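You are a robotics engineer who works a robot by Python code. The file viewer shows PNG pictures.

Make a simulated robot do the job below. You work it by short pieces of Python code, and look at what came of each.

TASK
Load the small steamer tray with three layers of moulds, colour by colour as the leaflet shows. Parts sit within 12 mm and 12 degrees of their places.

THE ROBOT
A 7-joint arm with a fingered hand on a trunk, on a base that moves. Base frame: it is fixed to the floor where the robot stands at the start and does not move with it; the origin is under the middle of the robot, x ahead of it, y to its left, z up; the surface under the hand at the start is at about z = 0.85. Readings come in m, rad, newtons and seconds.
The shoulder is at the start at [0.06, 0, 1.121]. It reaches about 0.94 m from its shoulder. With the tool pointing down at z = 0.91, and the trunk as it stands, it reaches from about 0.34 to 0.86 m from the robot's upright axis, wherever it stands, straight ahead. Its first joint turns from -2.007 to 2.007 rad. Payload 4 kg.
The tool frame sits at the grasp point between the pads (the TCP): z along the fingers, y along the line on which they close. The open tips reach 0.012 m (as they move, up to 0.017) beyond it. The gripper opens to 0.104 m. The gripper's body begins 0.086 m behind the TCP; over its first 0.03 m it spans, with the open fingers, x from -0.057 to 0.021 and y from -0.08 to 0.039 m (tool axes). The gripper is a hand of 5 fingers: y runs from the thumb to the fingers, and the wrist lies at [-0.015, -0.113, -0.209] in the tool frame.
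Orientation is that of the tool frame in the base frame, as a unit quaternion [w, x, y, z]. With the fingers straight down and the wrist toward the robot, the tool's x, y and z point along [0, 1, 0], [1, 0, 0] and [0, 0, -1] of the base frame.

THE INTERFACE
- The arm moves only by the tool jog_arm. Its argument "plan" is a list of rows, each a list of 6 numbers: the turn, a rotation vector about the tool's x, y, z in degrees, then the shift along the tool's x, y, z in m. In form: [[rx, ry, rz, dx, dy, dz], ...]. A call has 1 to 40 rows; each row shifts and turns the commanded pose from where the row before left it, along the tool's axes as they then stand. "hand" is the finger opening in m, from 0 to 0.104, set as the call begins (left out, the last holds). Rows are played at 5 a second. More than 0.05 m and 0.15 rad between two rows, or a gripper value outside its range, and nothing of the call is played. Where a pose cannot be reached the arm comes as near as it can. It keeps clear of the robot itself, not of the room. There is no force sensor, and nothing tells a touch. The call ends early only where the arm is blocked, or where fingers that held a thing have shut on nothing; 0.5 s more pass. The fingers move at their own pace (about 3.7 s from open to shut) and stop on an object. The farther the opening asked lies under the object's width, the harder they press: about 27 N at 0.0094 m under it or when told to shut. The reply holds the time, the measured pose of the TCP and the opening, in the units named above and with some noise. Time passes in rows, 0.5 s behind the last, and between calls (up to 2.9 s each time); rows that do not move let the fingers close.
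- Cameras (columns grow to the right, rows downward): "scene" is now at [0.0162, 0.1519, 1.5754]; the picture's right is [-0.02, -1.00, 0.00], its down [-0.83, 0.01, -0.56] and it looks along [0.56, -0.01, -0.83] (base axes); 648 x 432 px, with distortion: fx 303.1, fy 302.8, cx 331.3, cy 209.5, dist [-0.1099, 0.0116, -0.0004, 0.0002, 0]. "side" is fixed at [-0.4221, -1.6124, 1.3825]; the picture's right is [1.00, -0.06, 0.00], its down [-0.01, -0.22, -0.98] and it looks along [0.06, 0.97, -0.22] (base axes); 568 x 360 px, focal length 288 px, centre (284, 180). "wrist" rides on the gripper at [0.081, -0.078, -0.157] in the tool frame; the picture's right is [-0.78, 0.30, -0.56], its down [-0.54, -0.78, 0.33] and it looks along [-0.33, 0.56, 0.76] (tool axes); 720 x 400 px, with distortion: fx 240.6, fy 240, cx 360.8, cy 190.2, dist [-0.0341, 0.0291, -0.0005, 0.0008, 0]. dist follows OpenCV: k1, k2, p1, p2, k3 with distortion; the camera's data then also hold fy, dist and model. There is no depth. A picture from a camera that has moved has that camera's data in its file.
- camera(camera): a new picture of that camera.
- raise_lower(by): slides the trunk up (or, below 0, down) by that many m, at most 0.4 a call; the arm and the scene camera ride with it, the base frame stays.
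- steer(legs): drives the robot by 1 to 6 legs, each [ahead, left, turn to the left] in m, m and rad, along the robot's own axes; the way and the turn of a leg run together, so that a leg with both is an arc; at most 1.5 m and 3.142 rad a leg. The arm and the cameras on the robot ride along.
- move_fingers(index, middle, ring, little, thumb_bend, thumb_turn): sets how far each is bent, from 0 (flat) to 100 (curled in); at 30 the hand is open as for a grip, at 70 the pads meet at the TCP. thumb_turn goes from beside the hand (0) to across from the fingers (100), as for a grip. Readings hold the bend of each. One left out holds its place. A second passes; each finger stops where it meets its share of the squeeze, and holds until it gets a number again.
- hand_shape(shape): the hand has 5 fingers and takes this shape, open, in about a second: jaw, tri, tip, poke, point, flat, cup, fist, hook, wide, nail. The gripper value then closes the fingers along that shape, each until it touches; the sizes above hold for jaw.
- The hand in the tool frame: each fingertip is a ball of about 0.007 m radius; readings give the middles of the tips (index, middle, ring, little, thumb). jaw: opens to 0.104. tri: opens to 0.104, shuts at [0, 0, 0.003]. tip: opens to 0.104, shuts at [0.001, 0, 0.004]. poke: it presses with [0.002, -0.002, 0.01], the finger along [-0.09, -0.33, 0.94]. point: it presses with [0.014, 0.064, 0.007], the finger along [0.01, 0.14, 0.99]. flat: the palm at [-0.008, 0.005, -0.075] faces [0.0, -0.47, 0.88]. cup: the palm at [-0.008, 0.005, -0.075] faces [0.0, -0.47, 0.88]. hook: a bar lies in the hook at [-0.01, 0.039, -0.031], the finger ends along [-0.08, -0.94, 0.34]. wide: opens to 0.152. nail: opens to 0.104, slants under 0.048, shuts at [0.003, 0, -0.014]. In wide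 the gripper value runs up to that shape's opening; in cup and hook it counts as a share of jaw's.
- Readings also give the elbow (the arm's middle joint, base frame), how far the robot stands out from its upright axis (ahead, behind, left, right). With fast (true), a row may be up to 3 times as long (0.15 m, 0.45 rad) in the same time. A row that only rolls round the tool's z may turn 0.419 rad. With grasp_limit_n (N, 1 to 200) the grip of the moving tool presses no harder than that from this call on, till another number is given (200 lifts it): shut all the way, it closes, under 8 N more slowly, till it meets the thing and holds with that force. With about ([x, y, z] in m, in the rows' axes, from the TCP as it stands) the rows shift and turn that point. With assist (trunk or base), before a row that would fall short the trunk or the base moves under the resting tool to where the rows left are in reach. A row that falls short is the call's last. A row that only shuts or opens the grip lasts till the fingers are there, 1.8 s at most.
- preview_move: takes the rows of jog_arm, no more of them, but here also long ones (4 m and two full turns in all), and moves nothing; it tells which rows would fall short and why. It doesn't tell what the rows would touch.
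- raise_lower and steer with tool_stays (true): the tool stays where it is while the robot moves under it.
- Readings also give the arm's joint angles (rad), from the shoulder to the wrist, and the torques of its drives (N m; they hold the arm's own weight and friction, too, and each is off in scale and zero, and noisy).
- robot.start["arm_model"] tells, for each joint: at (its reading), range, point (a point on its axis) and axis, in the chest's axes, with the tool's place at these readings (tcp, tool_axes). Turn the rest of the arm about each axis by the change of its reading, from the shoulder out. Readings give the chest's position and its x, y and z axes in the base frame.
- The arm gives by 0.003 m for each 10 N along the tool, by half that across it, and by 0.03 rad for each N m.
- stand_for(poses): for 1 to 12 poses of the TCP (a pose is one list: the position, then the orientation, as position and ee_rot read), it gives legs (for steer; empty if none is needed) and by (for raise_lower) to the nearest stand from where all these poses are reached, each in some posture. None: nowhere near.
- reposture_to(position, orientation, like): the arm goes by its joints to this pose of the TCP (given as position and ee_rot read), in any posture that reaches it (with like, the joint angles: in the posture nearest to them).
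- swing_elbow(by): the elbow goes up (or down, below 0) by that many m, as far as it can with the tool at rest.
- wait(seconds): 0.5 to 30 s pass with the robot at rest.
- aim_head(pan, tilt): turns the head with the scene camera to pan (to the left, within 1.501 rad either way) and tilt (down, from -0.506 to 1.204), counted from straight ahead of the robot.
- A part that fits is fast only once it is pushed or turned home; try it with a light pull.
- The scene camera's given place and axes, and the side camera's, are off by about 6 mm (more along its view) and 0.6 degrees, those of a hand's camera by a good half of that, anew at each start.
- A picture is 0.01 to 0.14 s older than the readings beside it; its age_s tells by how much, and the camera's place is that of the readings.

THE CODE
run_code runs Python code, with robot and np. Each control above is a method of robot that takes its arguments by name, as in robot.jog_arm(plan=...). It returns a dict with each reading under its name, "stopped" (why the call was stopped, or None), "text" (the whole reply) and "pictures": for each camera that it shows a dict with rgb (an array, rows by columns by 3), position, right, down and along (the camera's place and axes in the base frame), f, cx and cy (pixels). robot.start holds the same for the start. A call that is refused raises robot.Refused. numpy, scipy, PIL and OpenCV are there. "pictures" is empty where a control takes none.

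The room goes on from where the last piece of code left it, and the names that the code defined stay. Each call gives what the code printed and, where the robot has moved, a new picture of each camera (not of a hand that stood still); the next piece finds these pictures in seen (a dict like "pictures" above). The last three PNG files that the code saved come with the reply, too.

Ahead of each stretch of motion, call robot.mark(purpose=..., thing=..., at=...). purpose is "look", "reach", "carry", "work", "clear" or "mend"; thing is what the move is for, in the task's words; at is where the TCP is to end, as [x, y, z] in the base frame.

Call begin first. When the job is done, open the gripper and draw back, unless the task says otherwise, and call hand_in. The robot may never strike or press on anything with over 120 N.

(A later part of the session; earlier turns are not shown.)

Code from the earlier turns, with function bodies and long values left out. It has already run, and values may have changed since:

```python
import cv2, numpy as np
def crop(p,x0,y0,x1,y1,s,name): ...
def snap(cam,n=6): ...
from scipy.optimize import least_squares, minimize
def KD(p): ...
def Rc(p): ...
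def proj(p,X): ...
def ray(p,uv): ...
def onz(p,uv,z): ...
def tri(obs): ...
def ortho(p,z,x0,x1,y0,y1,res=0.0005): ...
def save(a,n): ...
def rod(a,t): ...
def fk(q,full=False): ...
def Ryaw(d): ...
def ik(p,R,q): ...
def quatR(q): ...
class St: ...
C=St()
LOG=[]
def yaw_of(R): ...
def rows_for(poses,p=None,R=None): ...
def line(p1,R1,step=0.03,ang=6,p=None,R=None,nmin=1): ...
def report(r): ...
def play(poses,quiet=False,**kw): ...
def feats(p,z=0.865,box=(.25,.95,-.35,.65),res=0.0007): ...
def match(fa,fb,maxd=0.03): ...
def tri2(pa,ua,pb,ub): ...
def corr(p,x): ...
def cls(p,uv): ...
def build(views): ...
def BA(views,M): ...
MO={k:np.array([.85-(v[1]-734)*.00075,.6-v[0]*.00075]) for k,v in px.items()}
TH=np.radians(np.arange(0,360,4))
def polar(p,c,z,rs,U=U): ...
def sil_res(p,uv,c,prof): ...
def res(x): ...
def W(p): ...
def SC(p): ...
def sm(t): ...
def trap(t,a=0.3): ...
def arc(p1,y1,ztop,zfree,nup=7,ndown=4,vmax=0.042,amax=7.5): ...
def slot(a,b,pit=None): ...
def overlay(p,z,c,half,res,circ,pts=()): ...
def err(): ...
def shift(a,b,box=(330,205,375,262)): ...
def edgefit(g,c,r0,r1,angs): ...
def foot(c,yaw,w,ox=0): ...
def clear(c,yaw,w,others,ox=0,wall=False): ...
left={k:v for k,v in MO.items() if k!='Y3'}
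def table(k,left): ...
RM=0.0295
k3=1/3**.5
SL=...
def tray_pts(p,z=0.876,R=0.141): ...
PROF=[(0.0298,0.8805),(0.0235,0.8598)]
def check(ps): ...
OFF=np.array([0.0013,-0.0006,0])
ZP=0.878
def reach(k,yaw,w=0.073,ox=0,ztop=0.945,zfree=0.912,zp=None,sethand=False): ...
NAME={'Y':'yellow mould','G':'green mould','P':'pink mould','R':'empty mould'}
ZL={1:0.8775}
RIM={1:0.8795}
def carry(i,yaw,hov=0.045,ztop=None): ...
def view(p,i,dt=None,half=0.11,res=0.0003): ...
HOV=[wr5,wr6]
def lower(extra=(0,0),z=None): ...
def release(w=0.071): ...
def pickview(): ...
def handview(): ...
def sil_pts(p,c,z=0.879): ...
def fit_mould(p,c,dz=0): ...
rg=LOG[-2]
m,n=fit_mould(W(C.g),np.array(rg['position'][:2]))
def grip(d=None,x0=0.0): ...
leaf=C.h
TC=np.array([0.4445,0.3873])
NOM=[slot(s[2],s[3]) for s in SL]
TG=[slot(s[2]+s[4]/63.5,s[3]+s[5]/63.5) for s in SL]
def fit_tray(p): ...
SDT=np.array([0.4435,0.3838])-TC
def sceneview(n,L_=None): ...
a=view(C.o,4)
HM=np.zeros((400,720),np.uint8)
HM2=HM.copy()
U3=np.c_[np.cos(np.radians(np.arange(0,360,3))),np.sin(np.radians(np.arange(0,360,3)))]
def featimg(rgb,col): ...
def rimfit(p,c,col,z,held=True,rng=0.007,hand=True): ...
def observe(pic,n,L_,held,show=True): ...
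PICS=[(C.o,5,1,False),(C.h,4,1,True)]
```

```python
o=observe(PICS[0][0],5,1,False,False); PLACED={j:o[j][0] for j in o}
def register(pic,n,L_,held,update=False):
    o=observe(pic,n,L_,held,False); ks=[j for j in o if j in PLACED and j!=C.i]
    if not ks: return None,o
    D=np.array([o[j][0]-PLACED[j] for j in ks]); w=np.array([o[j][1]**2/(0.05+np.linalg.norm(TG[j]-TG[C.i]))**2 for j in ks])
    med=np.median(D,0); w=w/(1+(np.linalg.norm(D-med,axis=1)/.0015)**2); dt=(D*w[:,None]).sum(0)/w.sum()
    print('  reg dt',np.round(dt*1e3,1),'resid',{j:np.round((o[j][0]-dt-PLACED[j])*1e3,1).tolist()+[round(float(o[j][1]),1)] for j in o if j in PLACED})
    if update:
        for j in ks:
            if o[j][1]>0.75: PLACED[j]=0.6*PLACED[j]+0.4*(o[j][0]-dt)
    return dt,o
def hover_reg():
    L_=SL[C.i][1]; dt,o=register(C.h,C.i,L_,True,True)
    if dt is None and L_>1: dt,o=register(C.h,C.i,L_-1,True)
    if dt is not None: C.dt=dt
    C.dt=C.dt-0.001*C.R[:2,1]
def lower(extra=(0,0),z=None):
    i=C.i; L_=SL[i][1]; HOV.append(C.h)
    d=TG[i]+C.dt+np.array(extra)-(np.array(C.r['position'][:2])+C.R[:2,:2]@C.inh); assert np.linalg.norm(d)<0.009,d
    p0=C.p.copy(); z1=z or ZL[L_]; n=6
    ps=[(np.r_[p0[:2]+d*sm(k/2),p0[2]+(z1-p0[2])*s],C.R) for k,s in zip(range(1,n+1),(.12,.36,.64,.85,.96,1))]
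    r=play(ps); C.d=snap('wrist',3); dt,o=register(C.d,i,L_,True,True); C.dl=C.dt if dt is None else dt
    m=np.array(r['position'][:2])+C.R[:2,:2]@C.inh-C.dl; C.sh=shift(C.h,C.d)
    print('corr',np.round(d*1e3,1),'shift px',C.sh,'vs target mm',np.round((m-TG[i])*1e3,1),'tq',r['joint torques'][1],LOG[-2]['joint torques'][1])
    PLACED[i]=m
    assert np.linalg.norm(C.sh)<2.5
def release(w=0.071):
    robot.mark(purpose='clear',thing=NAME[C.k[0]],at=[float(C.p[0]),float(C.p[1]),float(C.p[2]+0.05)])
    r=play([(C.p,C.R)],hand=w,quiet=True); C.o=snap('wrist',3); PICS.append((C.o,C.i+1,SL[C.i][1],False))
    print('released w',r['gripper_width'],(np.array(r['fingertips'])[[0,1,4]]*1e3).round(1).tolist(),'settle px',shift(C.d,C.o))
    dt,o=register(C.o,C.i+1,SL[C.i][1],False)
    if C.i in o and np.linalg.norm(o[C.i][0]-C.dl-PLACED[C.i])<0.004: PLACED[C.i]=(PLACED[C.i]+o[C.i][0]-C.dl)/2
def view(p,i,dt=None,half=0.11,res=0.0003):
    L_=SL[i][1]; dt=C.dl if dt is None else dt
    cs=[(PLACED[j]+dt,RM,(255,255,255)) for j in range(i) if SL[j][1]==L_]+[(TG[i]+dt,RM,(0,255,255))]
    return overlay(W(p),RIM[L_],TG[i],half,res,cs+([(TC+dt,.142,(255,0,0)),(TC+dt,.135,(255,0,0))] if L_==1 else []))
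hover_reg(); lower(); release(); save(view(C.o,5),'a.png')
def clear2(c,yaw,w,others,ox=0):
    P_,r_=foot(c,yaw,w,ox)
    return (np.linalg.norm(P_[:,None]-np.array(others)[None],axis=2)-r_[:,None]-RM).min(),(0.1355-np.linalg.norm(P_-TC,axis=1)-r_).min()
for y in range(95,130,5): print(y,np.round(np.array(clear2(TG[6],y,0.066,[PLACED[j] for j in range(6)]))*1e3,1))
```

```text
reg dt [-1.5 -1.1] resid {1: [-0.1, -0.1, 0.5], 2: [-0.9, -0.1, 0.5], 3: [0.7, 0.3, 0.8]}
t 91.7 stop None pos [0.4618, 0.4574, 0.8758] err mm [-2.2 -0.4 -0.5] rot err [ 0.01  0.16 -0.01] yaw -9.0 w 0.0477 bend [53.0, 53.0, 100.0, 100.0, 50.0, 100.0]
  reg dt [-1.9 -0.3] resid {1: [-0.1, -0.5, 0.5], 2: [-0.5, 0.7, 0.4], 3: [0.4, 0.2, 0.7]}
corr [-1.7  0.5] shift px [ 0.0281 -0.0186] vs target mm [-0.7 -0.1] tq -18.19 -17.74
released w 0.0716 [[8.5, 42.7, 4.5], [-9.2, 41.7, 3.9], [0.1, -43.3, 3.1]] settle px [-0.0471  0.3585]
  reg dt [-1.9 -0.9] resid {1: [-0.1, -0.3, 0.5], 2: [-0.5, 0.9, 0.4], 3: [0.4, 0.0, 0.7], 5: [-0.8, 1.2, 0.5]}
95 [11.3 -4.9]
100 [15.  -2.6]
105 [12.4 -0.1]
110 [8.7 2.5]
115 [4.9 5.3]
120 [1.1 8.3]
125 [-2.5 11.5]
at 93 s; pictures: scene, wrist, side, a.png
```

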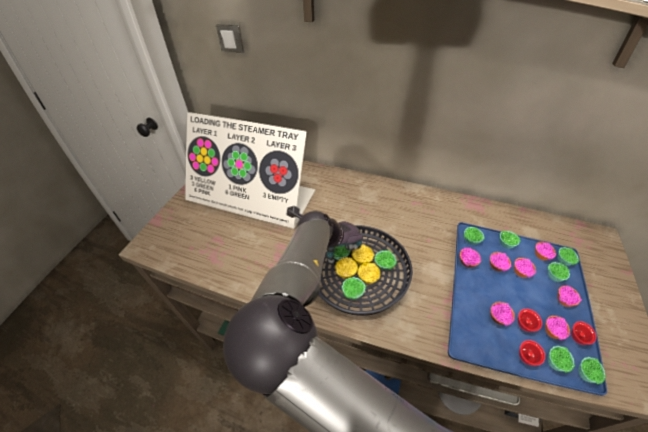

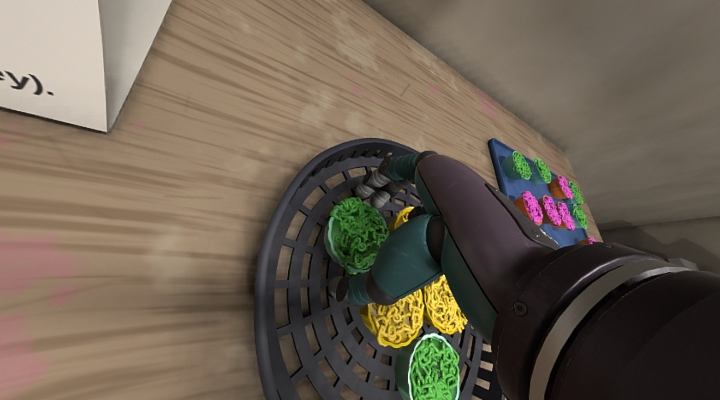

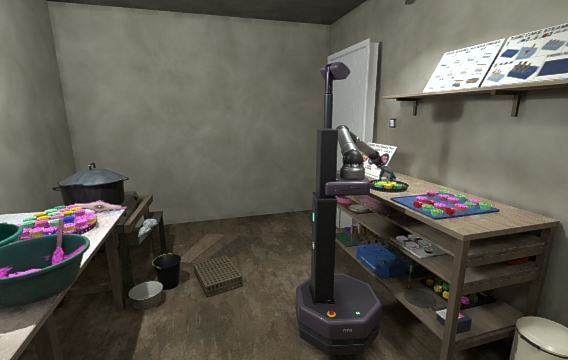

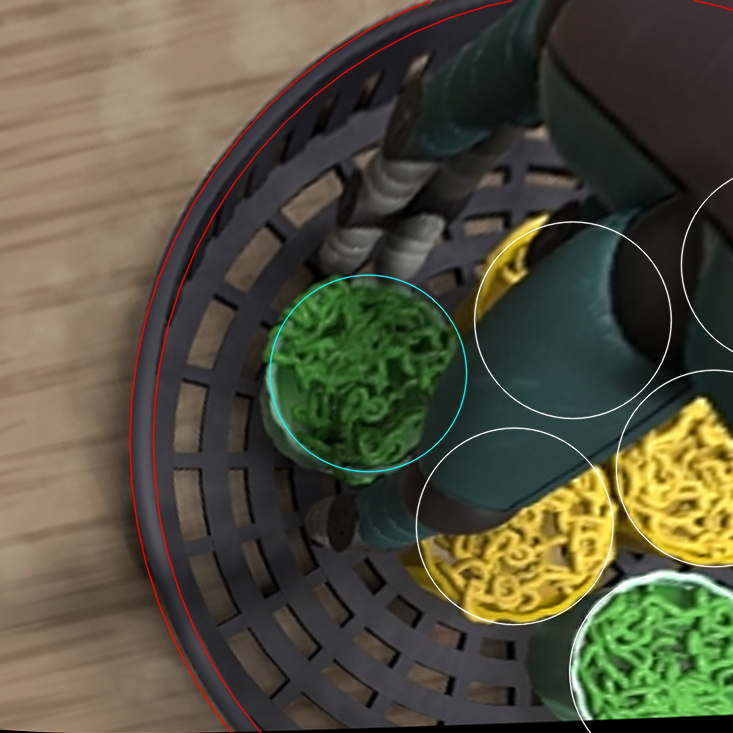

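```python
def reach(k,yaw,w=0.071,ox=0,ztop=0.945,zfree=0.912,zp=None,sethand=False):
    bias=np.array([np.interp(yaw,[-25,25,58],[-.0003,.0003,.0014]),np.interp(yaw,[-25,25,58],[.0008,.0028,.0042])])
    c=MO[k]+bias-ox*Ryaw(yaw)[:2,0]; p1=np.r_[c,zp or ZP]+OFF
    cl=1e3*clear(MO[k],yaw,w,[v for n,v in left.items() if n!=k],ox); print(k,'clearance',round(cl,1)); assert cl>5
    ps=arc([p1[0],p1[1],0.922],yaw,ztop,zfree,nup=7 if sethand else 6,ndown=4 if ztop<0.96 else 6)
    ps+=[(np.r_[p1[:2],p1[2]+d],Ryaw(yaw)) for d in(0.032,0.020,0.010,0.003,0)]
    check(ps)
    if sethand:
        n=next(i for i,q in enumerate(ps) if q[0][2]>=zfree-1e-6)+1
        play(ps[:n],quiet=True); C.after=snap('wrist',3); ps=ps[n:]
        print('after lift'); register(C.after,C.i+1,SL[C.i][1],False)
    robot.mark(purpose='reach',thing=NAME[k[0]],at=[float(x) for x in p1])
    r=play(ps,hand=w) if sethand else play(ps)
    C.k=k; C.pre=snap('wrist',3); m,n=fit_mould(W(C.pre),MO[k]+bias)
    d=None if m is None else C.R[:2,:2].T@(m-r['position'][:2])
    if m is not None: print('mould in tool frame mm',np.round(d*1e3,1),n)
    m2,v=rimfit(W(C.pre),MO[k]+bias,k[0],0.8805,False)
    if m2 is not None: print('by rim',np.round(C.R[:2,:2].T@(m2-r['position'][:2])*1e3,1))
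    print('joints',r['joint angles'],'elbow',r['elbow'])
    return d
def autogrip(d,ox=0):
    assert d is not None
    e=d-[ox+0.0005,0]; assert np.linalg.norm(e)<0.005,e
    grip(0.8*e if np.linalg.norm(e)>0.0028 else None,x0=ox)
def held_rim():
    tcp=np.array(C.r['position']); m,v=rimfit(W(C.h),tcp[:2]+C.R[:2,:2]@C.inh,C.k[0],tcp[2]+RIM[1]-ZL[1]-0.0005,False,rng=.004)
    print('held by rim',np.round(C.R[:2,:2].T@(m-tcp[:2])*1e3,1))
d=reach('P4',50); autogrip(d); b=sceneview(6); carry(6,114); hover_reg(); held_rim()
save(np.hstack([view(C.h,6,dt=C.dt),handview()]),'a.png'); save(b,'b.png')
```

```text
P4 clearance 17.2
t 98.2 stop None pos [0.6258, 0.1291, 0.8786] err mm [-2.  -0.2  0.6] rot err [-0.19 -0.18  0.01] yaw 50.0 w 0.0716 bend [43.0, 43.0, 95.0, 96.0, 42.0, 99.0]
mould in tool frame mm [-1.4 -0.3] 38
by rim [-1.8 -0.8]
joints [0.309, 0.951, 0.552, 1.534, 0.199, 0.323, -1.112] elbow [0.3289, -0.086, 1.3252]
grip w 0.0479 tips [[8.7, 28.4, 4.0], [-8.5, 30.2, 4.4], [-0.6, -34.0, 3.5]] in hand [-2.2  0.6] 40 moved px [ 1.2267 -0.4174]
t 104.1 stop None pos [0.5245, 0.4424, 0.9217] err mm [-1.6  1.3  0.4] rot err [-0.38  0.15 -0.1 ] yaw 113.9 w 0.0479 bend [53.0, 53.0, 100.0, 100.0, 51.0, 100.0]
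joints [-0.269, 1.194, 0.742, 0.937, -0.051, 1.023, -1.405] elbow [0.3755, 0.0854, 1.2471]
slip px [-0.1626  0.0038]
tray seen off mm [-1.   1.8] 79 0.0003
  reg dt [-2.1  3.4] resid {0: [0.1, -0.2, 1.0], 1: [0.5, -0.2, 1.0], 2: [0.1, 0.2, 1.0], 3: [0.2, -0.3, 1.0], 4: [0.1, 0.2, 1.0], 5: [-1.0, 0.6, 0.9]}
held by rim [-1.3 -0.3]
at 104 s; pictures: scene, wrist, side, a.png, b.png
```

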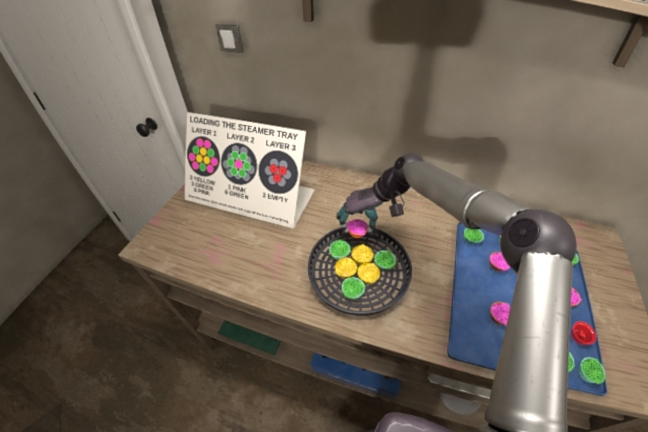

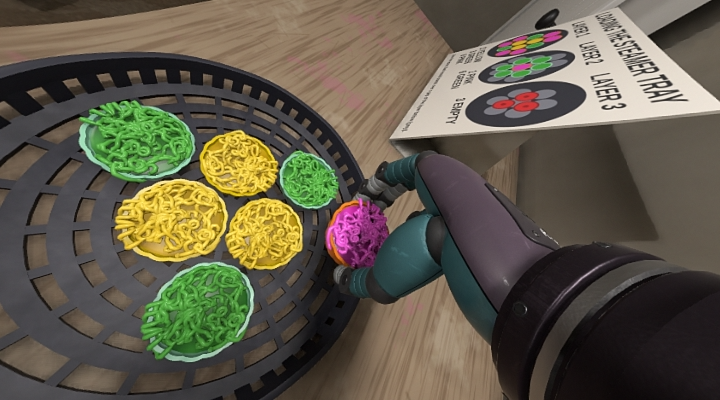

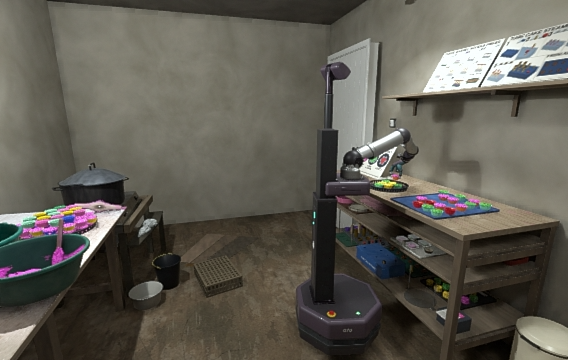

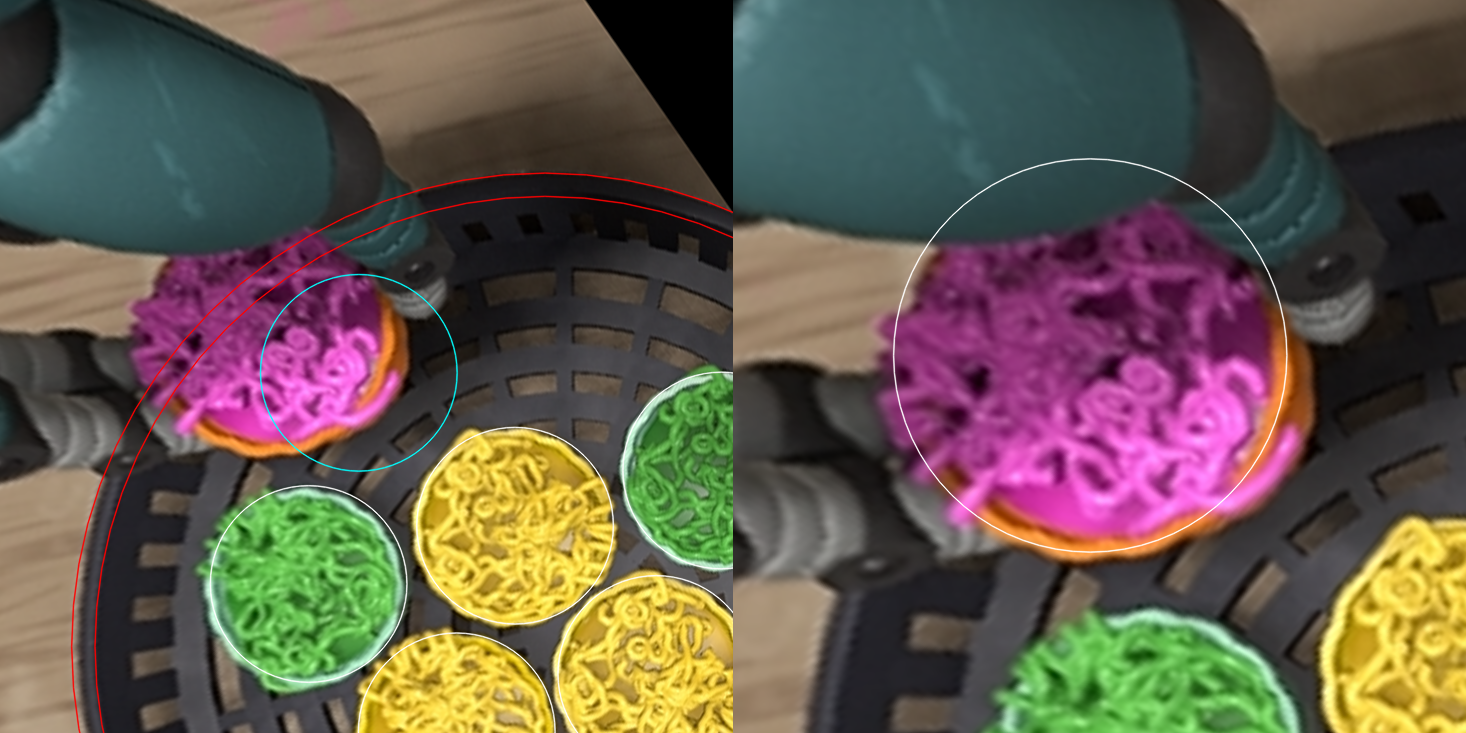

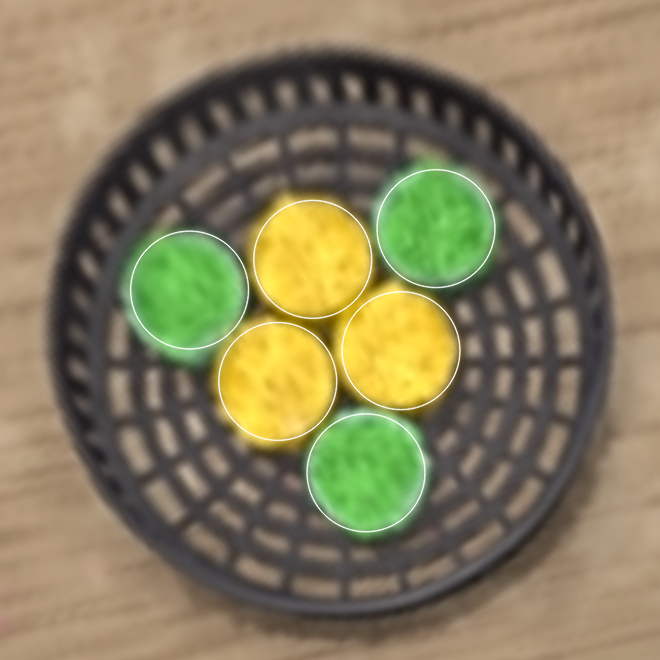

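```python
C.inh=np.array([-0.0012,0.0]); lower(); release(0.067); save(view(C.o,6),'a.png')
def best_tight(i,y0,w=0.061,oxs=(-.003,0,.003),dmax=0.005):
    oth=[PLACED[j] for j in range(i) if SL[j][1]==SL[i][1]]; out={}
    for ox in oxs:
        b=None
        for dx in np.arange(-dmax,dmax+1e-6,.0005):
            for dy in np.arange(-dmax,dmax+1e-6,.0005):
                c=NOM[i]+[dx,dy]
                if np.hypot(dx,dy)>dmax or np.linalg.norm(c-TC)>0.1025: continue
                gap=np.linalg.norm(np.array(oth)-c,axis=1).min()-2*RM
                for y in range(y0-8,y0+9):
                    s=min(clear2(c,y,w,oth,ox)[0],gap-.002)
                    if b is None or s>b[0]: b=(s,y,c,gap)
        print('ox',ox,'clear',round(b[0]*1e3,1),'yaw',b[1],'off',np.round((b[2]-NOM[i])*1e3,1),'gap',round(b[3]*1e3,1)); out[ox]=b
    return out
bt=best_tight(7,70)
print({j:np.round((PLACED[j]-NOM[j])*1e3,1).tolist() for j in PLACED})
```

```text
t 105.7 stop None pos [0.5235, 0.4441, 0.875] err mm [-1.9  0.2 -1.3] rot err [-0.36  0.04 -0.1 ] yaw 113.9 w 0.0479 bend [53.0, 53.0, 100.0, 100.0, 51.0, 100.0]
  reg dt [-1.9  3.2] resid {0: [-0.1, -0.3, 0.9], 1: [0.9, 0.1, 1.0], 2: [-0.1, -0.1, 1.0], 3: [0.7, 0.0, 1.0], 4: [-0.1, -0.1, 1.0], 5: [-0.4, 0.5, 0.8]}
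corr [-0.7  2.8] shift px [-0.0277 -0.0276] vs target mm [-0.1 -1.8] tq -20.73 -20.81
released w 0.0668 [[10.1, 39.8, 4.4], [-8.6, 41.0, 4.2], [0.4, -42.2, 2.6]] settle px [ 0.8413 -0.3783]
  reg dt [-2.2  3.3] resid {0: [0.2, 0.2, 1.0], 1: [0.4, -0.4, 1.0], 2: [-0.2, -0.5, 1.0], 3: [-0.1, -0.0, 1.0], 4: [0.2, -0.1, 1.0], 5: [-0.4, 0.3, 0.9], 6: [0.8, 0.8, 0.5]}
ox -0.003 clear -5.8 yaw 70 off [ 4.5 -2. ] gap 5.3
ox 0 clear -3.2 yaw 70 off [ 4.5 -2. ] gap 5.3
ox 0.003 clear -0.5 yaw 71 off [ 4. -3.] gap 4.2
{0: [0.6, -0.0], 1: [0.4, 0.1], 2: [1.8, 1.8], 3: [2.1, -1.8], 4: [1.8, -0.2], 5: [-1.7, 0.7], 6: [1.0, 1.5]}
at 107 s; pictures: scene, wrist, side, a.png
```

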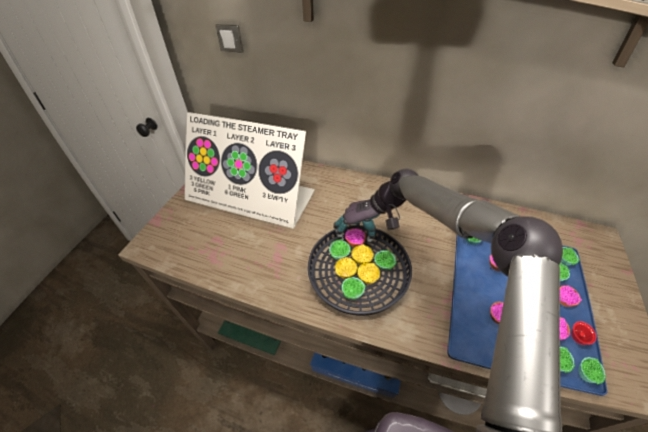

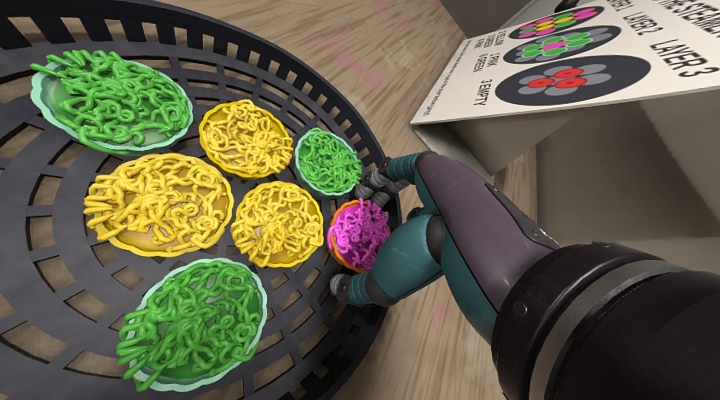

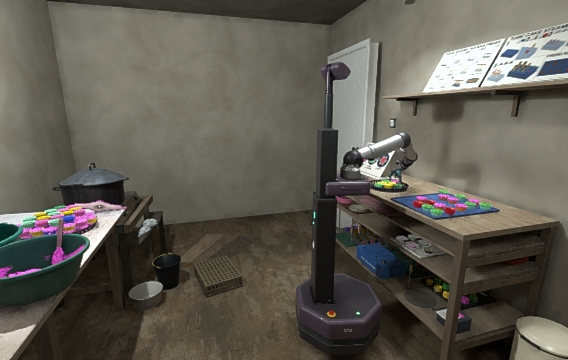

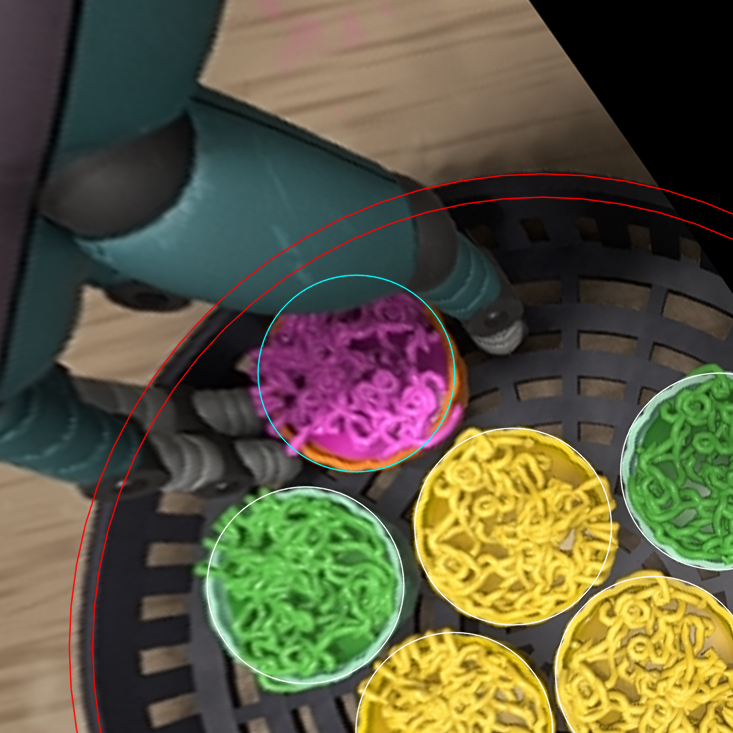

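```python
TG[7]=NOM[7]+[0.0038,-0.003]
d=reach('P2',30,w=0.072,ox=0.004,sethand=True); autogrip(d,0.004); b=sceneview(7); carry(7,71); hover_reg(); held_rim()
save(np.hstack([view(C.h,7,dt=C.dt),handview()]),'a.png'); save(b,'b.png')
```

```text
P2 clearance 22.5
after lift
  reg dt [-3.   3.8] resid {0: [0.2, 0.1, 1.0], 1: [0.0, -0.1, 1.0], 2: [0.2, -0.2, 1.0], 3: [-0.1, -0.1, 1.0], 4: [0.2, -0.2, 1.0], 5: [-0.4, 0.2, 1.0], 6: [1.0, 0.7, 0.8]}
t 113.6 stop None pos [0.6573, 0.0429, 0.8776] err mm [-3.2 -1.2 -0.4] rot err [-0.04  0.16 -0.  ] yaw 30.0 w 0.0706 bend [42.0, 43.0, 95.0, 96.0, 43.0, 99.0]
mould in tool frame mm [3.7 2.6] 45
by rim [4.2 2.1]
joints [0.347, 0.929, 0.431, 1.517, 0.232, 0.227, -0.904] elbow [0.3228, -0.0975, 1.3341]
grip w 0.0446 tips [[9.0, 31.4, 3.9], [-9.1, 25.0, 4.3], [0.1, -32.5, 3.2]] in hand [7.6 0.8] 51 moved px [-3.645  -2.0293]
t 119.5 stop None pos [0.5514, 0.371, 0.9222] err mm [-1.7 -0.8  0.9] rot err [ 0.21 -0.15 -0.23] yaw 70.8 w 0.0442 bend [52.0, 56.0, 100.0, 100.0, 52.0, 100.0]
joints [-0.171, 0.915, 0.529, 1.414, 0.117, 0.415, -0.92] elbow [0.3339, 0.048, 1.3308]
slip px [0.064  0.0268]
tray seen off mm [1.9 1.2] 74 0.0002
  reg dt [-0.2  2.3] resid {0: [0.2, 0.3, 1.0], 1: [0.0, -0.2, 1.0], 2: [-1.8, -1.5, 1.0], 3: [-0.1, -0.3, 0.7], 4: [0.2, -0.3, 1.0], 5: [-0.4, 0.1, 1.0], 6: [0.2, 0.5, 1.0]}
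held by rim [8.4 1.9]
at 120 s; pictures: scene, wrist, side, a.png, b.png
```

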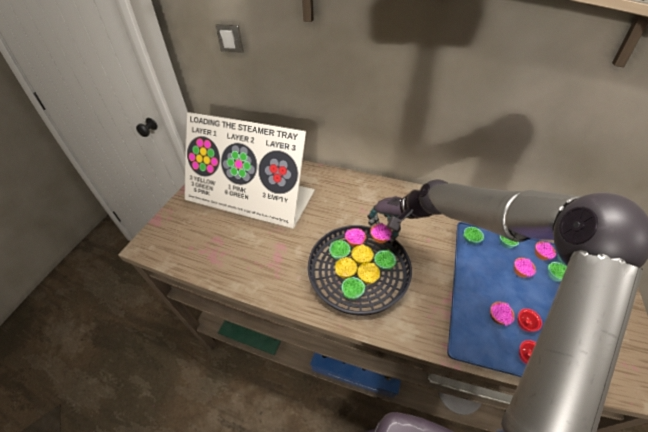

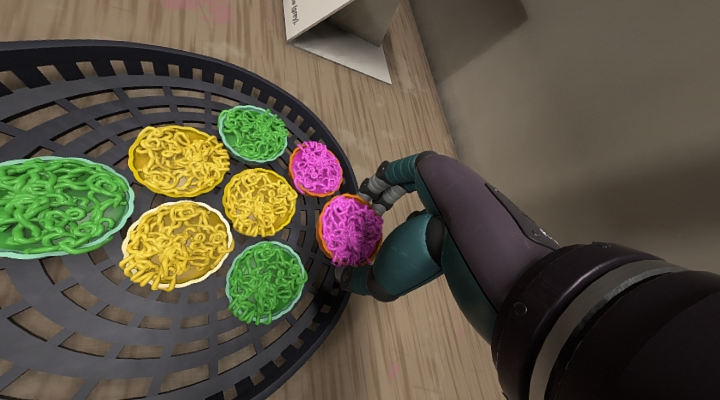

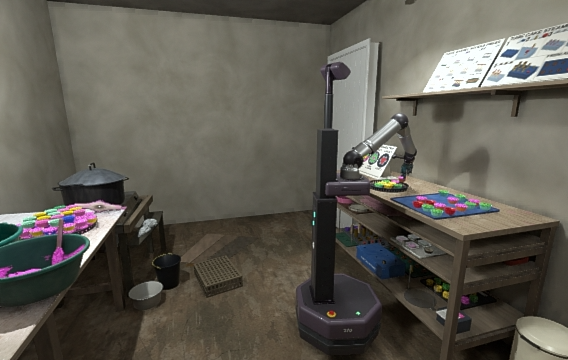

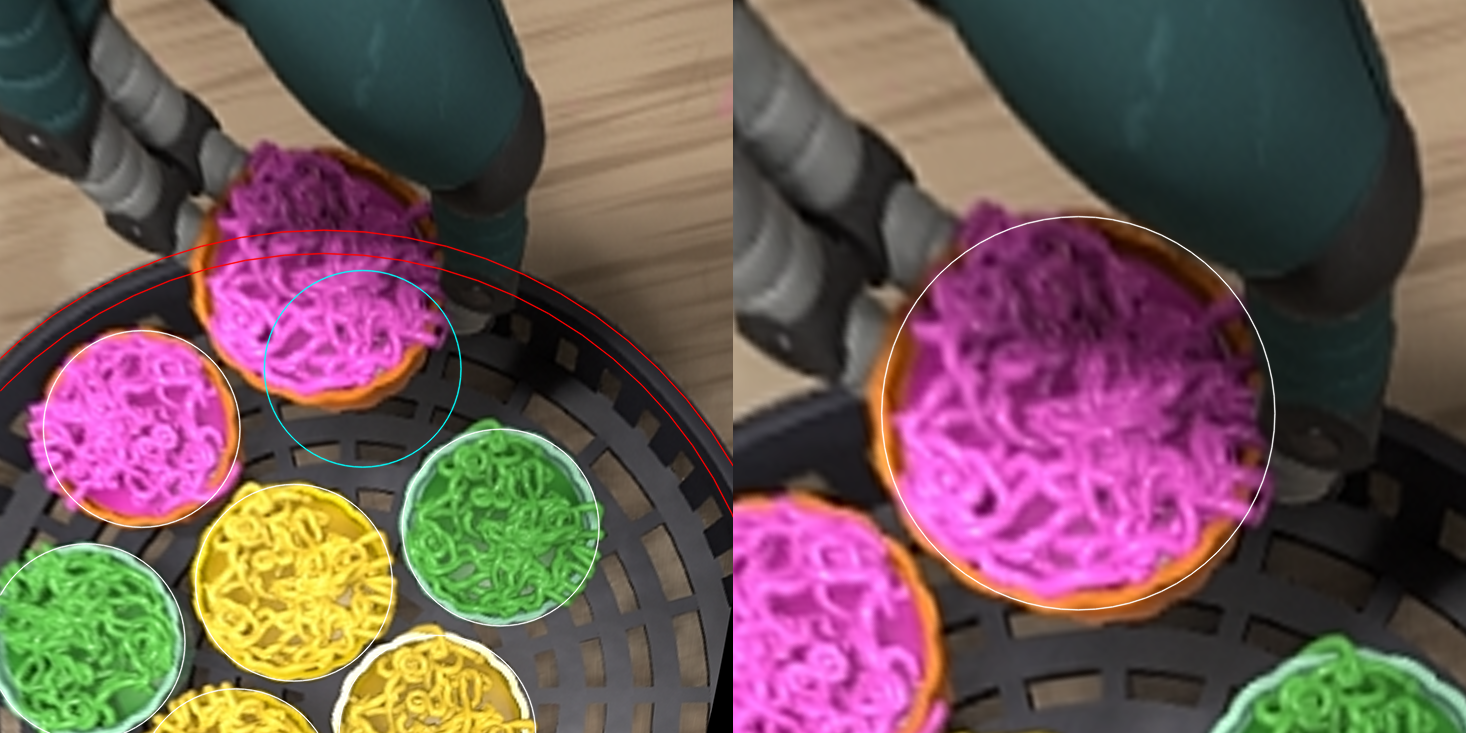

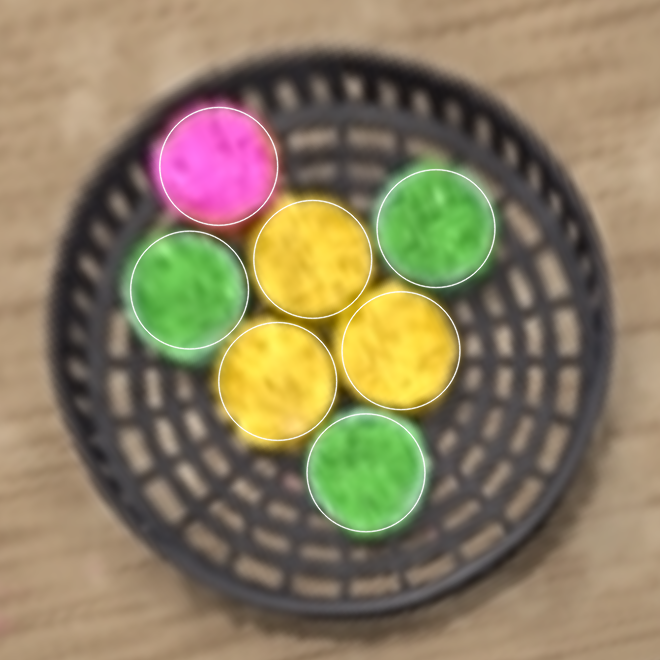

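```python
C.inh=np.array([0.008,0.0016]); TG[7]=NOM[7]+[0.0025,-0.001]
cl=clear2(TG[7]-C.R[:2,1]*C.inh[1],71,0.062,[PLACED[j] for j in range(7)],0.008); print(cl,np.linalg.norm(np.array([PLACED[j] for j in (0,4,6)])-TG[7],axis=1))
assert min(cl)>0.0005
lower(); save(view(C.d,7,half=.08,res=.0002),'a.png')
```

```text
(np.float64(0.0018677360832860396), np.float64(-0.00240514938331806)) [0.0656 0.0635 0.0664]
Traceback (most recent call last):
  File "code29", line 4, in <module>
    assert min(cl)>0.0005
           ^^^^^^^^^^^^^^
AssertionError
at 120 s; pictures: none, as the robot has not moved
```

```python
def best_place(i,w=0.060,dmax=0.006,dyaw=6):
    oth=[PLACED[j] for j in range(i) if SL[j][1]==SL[i][1]]; b=None; y0=round(yaw_of(C.R))
    for dx in np.arange(-dmax,dmax+1e-6,.0005):
        for dy in np.arange(-dmax,dmax+1e-6,.0005):
            c=NOM[i]+[dx,dy]
            if np.hypot(dx,dy)>dmax or np.linalg.norm(c-TC)>0.1025: continue
            gap=np.linalg.norm(np.array(oth)-c,axis=1).min()-2*RM
            for y in range(y0-dyaw,y0+dyaw+1):
                cl=clear2(c-Ryaw(y)[:2,1]*C.inh[1],y,w,oth,C.inh[0])
                s=min(cl[0],cl[1]+.001 if SL[i][1]==1 else 1,gap-.002)-0.05*np.hypot(dx,dy)
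                if b is None or s>b[0]: b=(s,y,c,gap,cl)
    print('yaw',b[1],'off',np.round((b[2]-NOM[i])*1e3,1),'gap',round(b[3]*1e3,1),'clear',np.round(np.array(b[4])*1e3,1)); return b
b=best_place(7)
y=b[1]; P_,r_=foot(b[2]-Ryaw(y)[:2,1]*C.inh[1],y,0.060,C.inh[0])
dt0=np.array([-.003,.0038])
save(np.hstack([overlay(W(pic),0.8775,TG[7],.075,.0002,[(q+dd,a,(0,255,255)) for q,a in zip(P_,r_)]+[(b[2]+dd,RM,(255,255,255)),(TC+dd,.1355,(255,0,0))]) for pic,dd in ((C.after,dt0),(C.h,C.dt))]),'a.png')
```

```text
yaw 77 off [ 3.5 -3.5] gap 3.6 clear [1.6 0.4]
at 120 s; pictures: a.png
```

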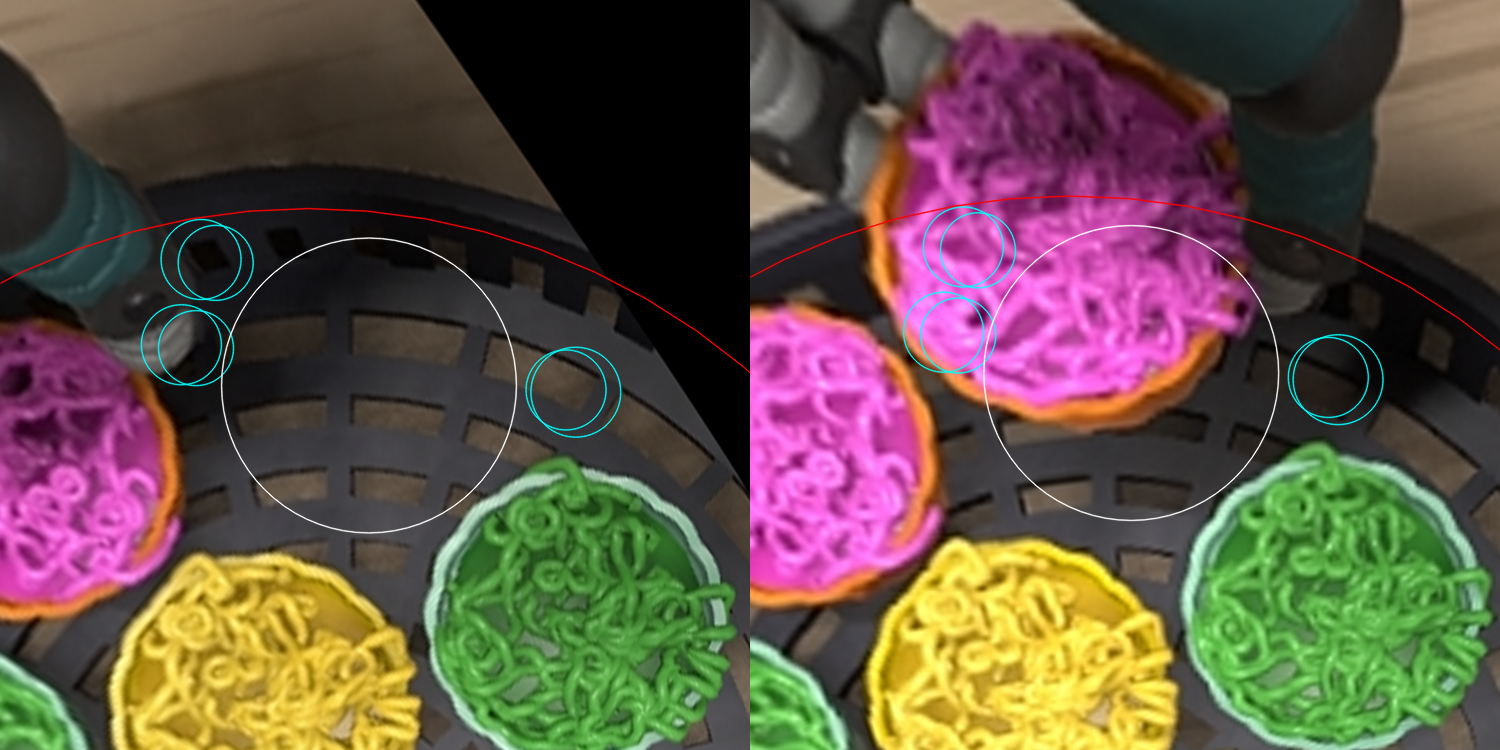

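```python
def lower(extra=(0,0),z=None,yaw=None):
    i=C.i; L_=SL[i][1]; HOV.append(C.h); y0=yaw_of(C.R); y1=y0 if yaw is None else yaw
    d=TG[i]+C.dt+np.array(extra)-(np.array(C.r['position'][:2])+Ryaw(y1)[:2,:2]@C.inh); assert np.linalg.norm(d)<0.009,d
    p0=C.p.copy(); z1=z or ZL[L_]; n=6
    ps=[(np.r_[p0[:2]+d*sm(k/2),p0[2]+(z1-p0[2])*s],Ryaw(y0+(y1-y0)*sm(k/3))) for k,s in zip(range(1,n+1),(.12,.36,.64,.85,.96,1))]
    r=play(ps); C.d=snap('wrist',3); dt,o=register(C.d,i,L_,True,True); C.dl=C.dt if dt is None else dt
    m=np.array(r['position'][:2])+C.R[:2,:2]@C.inh-C.dl; C.sh=shift(C.h,C.d)
    print('corr',np.round(d*1e3,1),'shift px',C.sh,'vs target mm',np.round((m-TG[i])*1e3,1),'tq',r['joint torques'][1],LOG[-2]['joint torques'][1])
    PLACED[i]=m
    assert np.linalg.norm(C.sh)<2.5
TG[7]=NOM[7]+[.0033,-.003]
lower(yaw=76); a=view(C.d,7,half=.075,res=.0002); release(0.062); save(np.hstack([a,view(C.o,7,half=.075,res=.0002)]),'a.png')
```

```text
t 121.0 stop None pos [0.5514, 0.3748, 0.876] err mm [-1.6  0.5 -0.3] rot err [ 0.01  0.11 -0.14] yaw 75.9 w 0.0441 bend [52.0, 56.0, 100.0, 100.0, 53.0, 100.0]
  reg dt [-0.8  3.2] resid {0: [-0.0, 0.1, 1.0], 1: [0.3, -0.3, 1.0], 2: [0.4, -0.2, 1.0], 3: [0.2, -0.4, 0.6], 4: [-0.0, 0.1, 1.0], 5: [-0.4, -0.1, 1.0], 6: [-0.1, 0.2, 0.8]}
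corr [-0.1  2.5] shift px [ 0.4174 -0.3214] vs target mm [ 0.4 -0.6] tq -18.76 -18.14
released w 0.063 [[9.1, 37.9, 4.3], [-9.2, 39.0, 2.5], [-0.4, -38.9, 3.7]] settle px [ 1.8119 -0.7233]
  reg dt [1.2 4.4] resid {0: [-0.1, 0.1, 1.0], 1: [0.1, -0.9, 1.0], 2: [0.1, -0.5, 1.0], 3: [0.1, -0.7, 0.6], 4: [0.3, 0.1, 1.0], 5: [-0.7, 0.0, 1.0], 6: [-0.1, 0.6, 0.8], 7: [-1.1, 0.8, 0.7]}
at 122 s; pictures: scene, wrist, side, a.png
```

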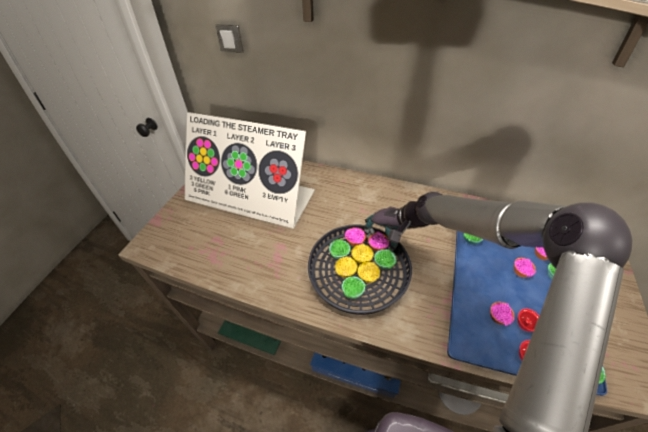

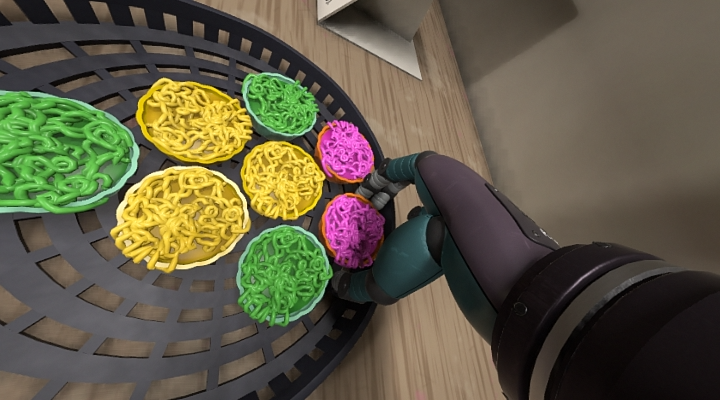

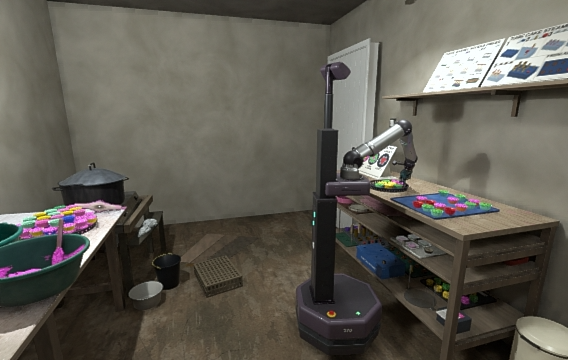

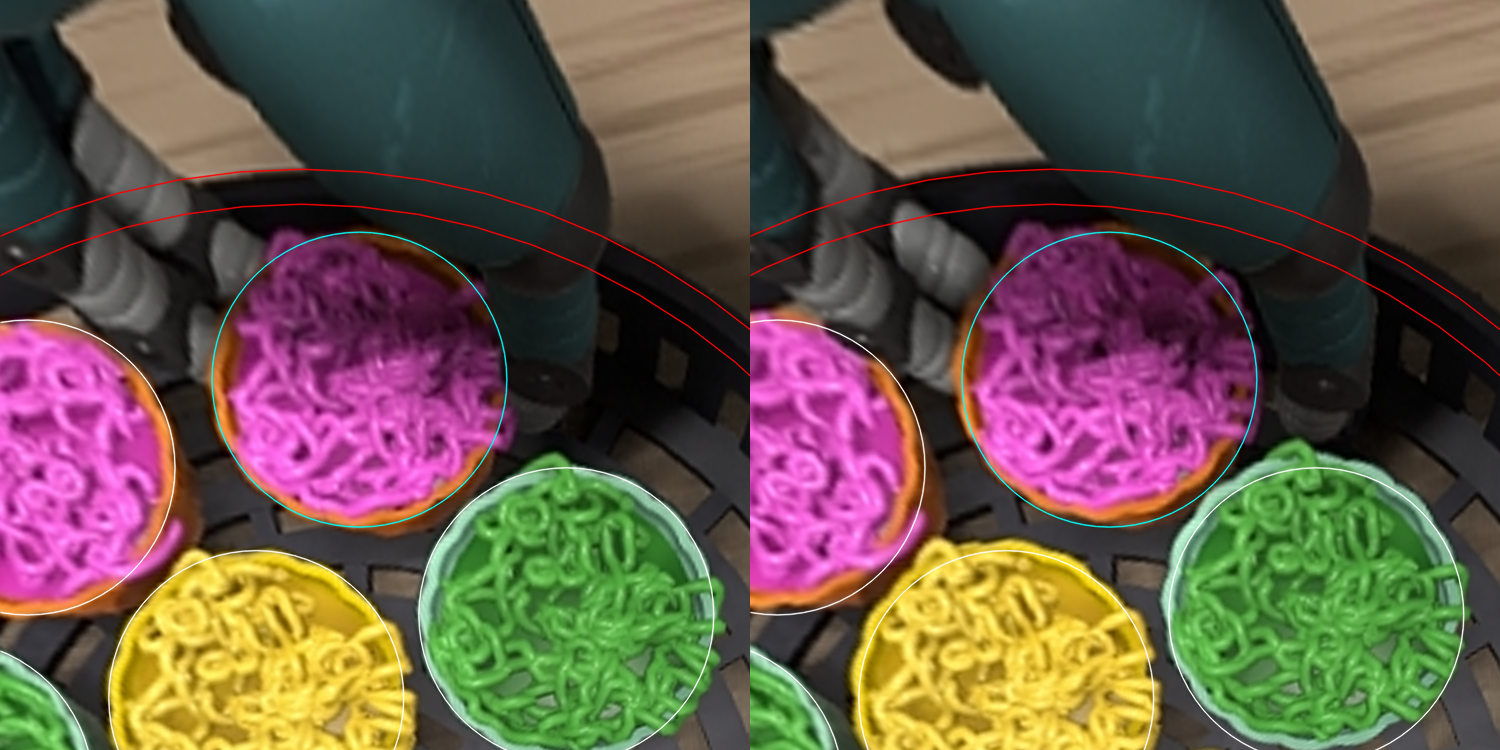

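```python
sh=np.array([0.002,0.0012]); TC=TC+sh; NOM=[a+sh for a in NOM]; TG=[a+sh for a in TG]; PLACED={j:a+sh for j,a in PLACED.items()}
TG[8]=slot(-1-0.5/63.5,-2*k3-4/63.5); TG[10]=slot(1+1.5/63.5,-2*k3-4/63.5)
d=reach('P3',20,w=0.072,sethand=True); a=view(C.after,7,dt=register(C.after,8,1,False)[0]); autogrip(d); b=sceneview(8); carry(8,55); hover_reg(); held_rim()
print(clear2(TG[8],55,0.068,[PLACED[j] for j in range(8)],C.inh[0]))
save(np.hstack([a,view(C.h,8,dt=C.dt)]),'a.png'); save(b,'b.png')
```

```text
P3 clearance 19.3
after lift
  reg dt [-1.3  1.9] resid {0: [0.0, 0.2, 1.0], 1: [-0.2, -0.4, 1.0], 2: [-0.1, -0.4, 1.0], 3: [-0.2, -0.6, 0.8], 4: [0.4, -0.2, 1.0], 5: [-0.6, 0.1, 1.0], 6: [0.0, 0.7, 1.0], 7: [-1.5, -0.5, 1.0]}
t 129.3 stop None pos [0.6733, -0.0207, 0.879] err mm [-1.1 -0.2  1. ] rot err [-0.03  0.16 -0.05] yaw 20.0 w 0.0714 bend [42.0, 42.0, 95.0, 96.0, 43.0, 99.0]
mould in tool frame mm [-1.   1.5] 50
by rim [-0.9  0.5]
joints [0.38, 0.927, 0.356, 1.48, 0.272, 0.22, -0.838] elbow [0.322, -0.1043, 1.3316]
  reg dt [-1.3  1.9] resid {0: [0.0, 0.2, 1.0], 1: [-0.2, -0.4, 1.0], 2: [-0.1, -0.4, 1.0], 3: [-0.2, -0.6, 0.8], 4: [0.4, -0.2, 1.0], 5: [-0.6, 0.1, 1.0], 6: [0.0, 0.7, 1.0], 7: [-1.5, -0.5, 1.0]}
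grip w 0.0477 tips [[8.8, 29.8, 3.9], [-9.2, 29.1, 4.0], [0.5, -33.4, 3.5]] in hand [-0.6  1. ] 45 moved px [ 1.816  -0.9545]
t 137.2 stop None pos [0.3546, 0.4306, 0.9209] err mm [-1.6 -0.2 -0.4] rot err [-0.33  0.1  -0.17] yaw 54.8 w 0.0474 bend [52.0, 53.0, 100.0, 100.0, 50.0, 100.0]
joints [-0.913, 0.595, 0.028, 1.899, 0.384, 0.003, -0.412] elbow [0.1791, 0.1557, 1.4114]
slip px [-0.2368 -0.3413]
tray seen off mm [ 0.9 -1. ] 79 0.0004
  reg dt [0.3 0.7] resid {2: [-0.5, -0.8, 0.6], 3: [0.2, 0.2, 0.5], 4: [0.0, 0.6, 0.6]}
held by rim [-0.7  1.6]
(np.float64(0.015884989471000602), np.float64(0.010522195571303955))
at 137 s; pictures: scene, wrist, side, a.png, b.png
```

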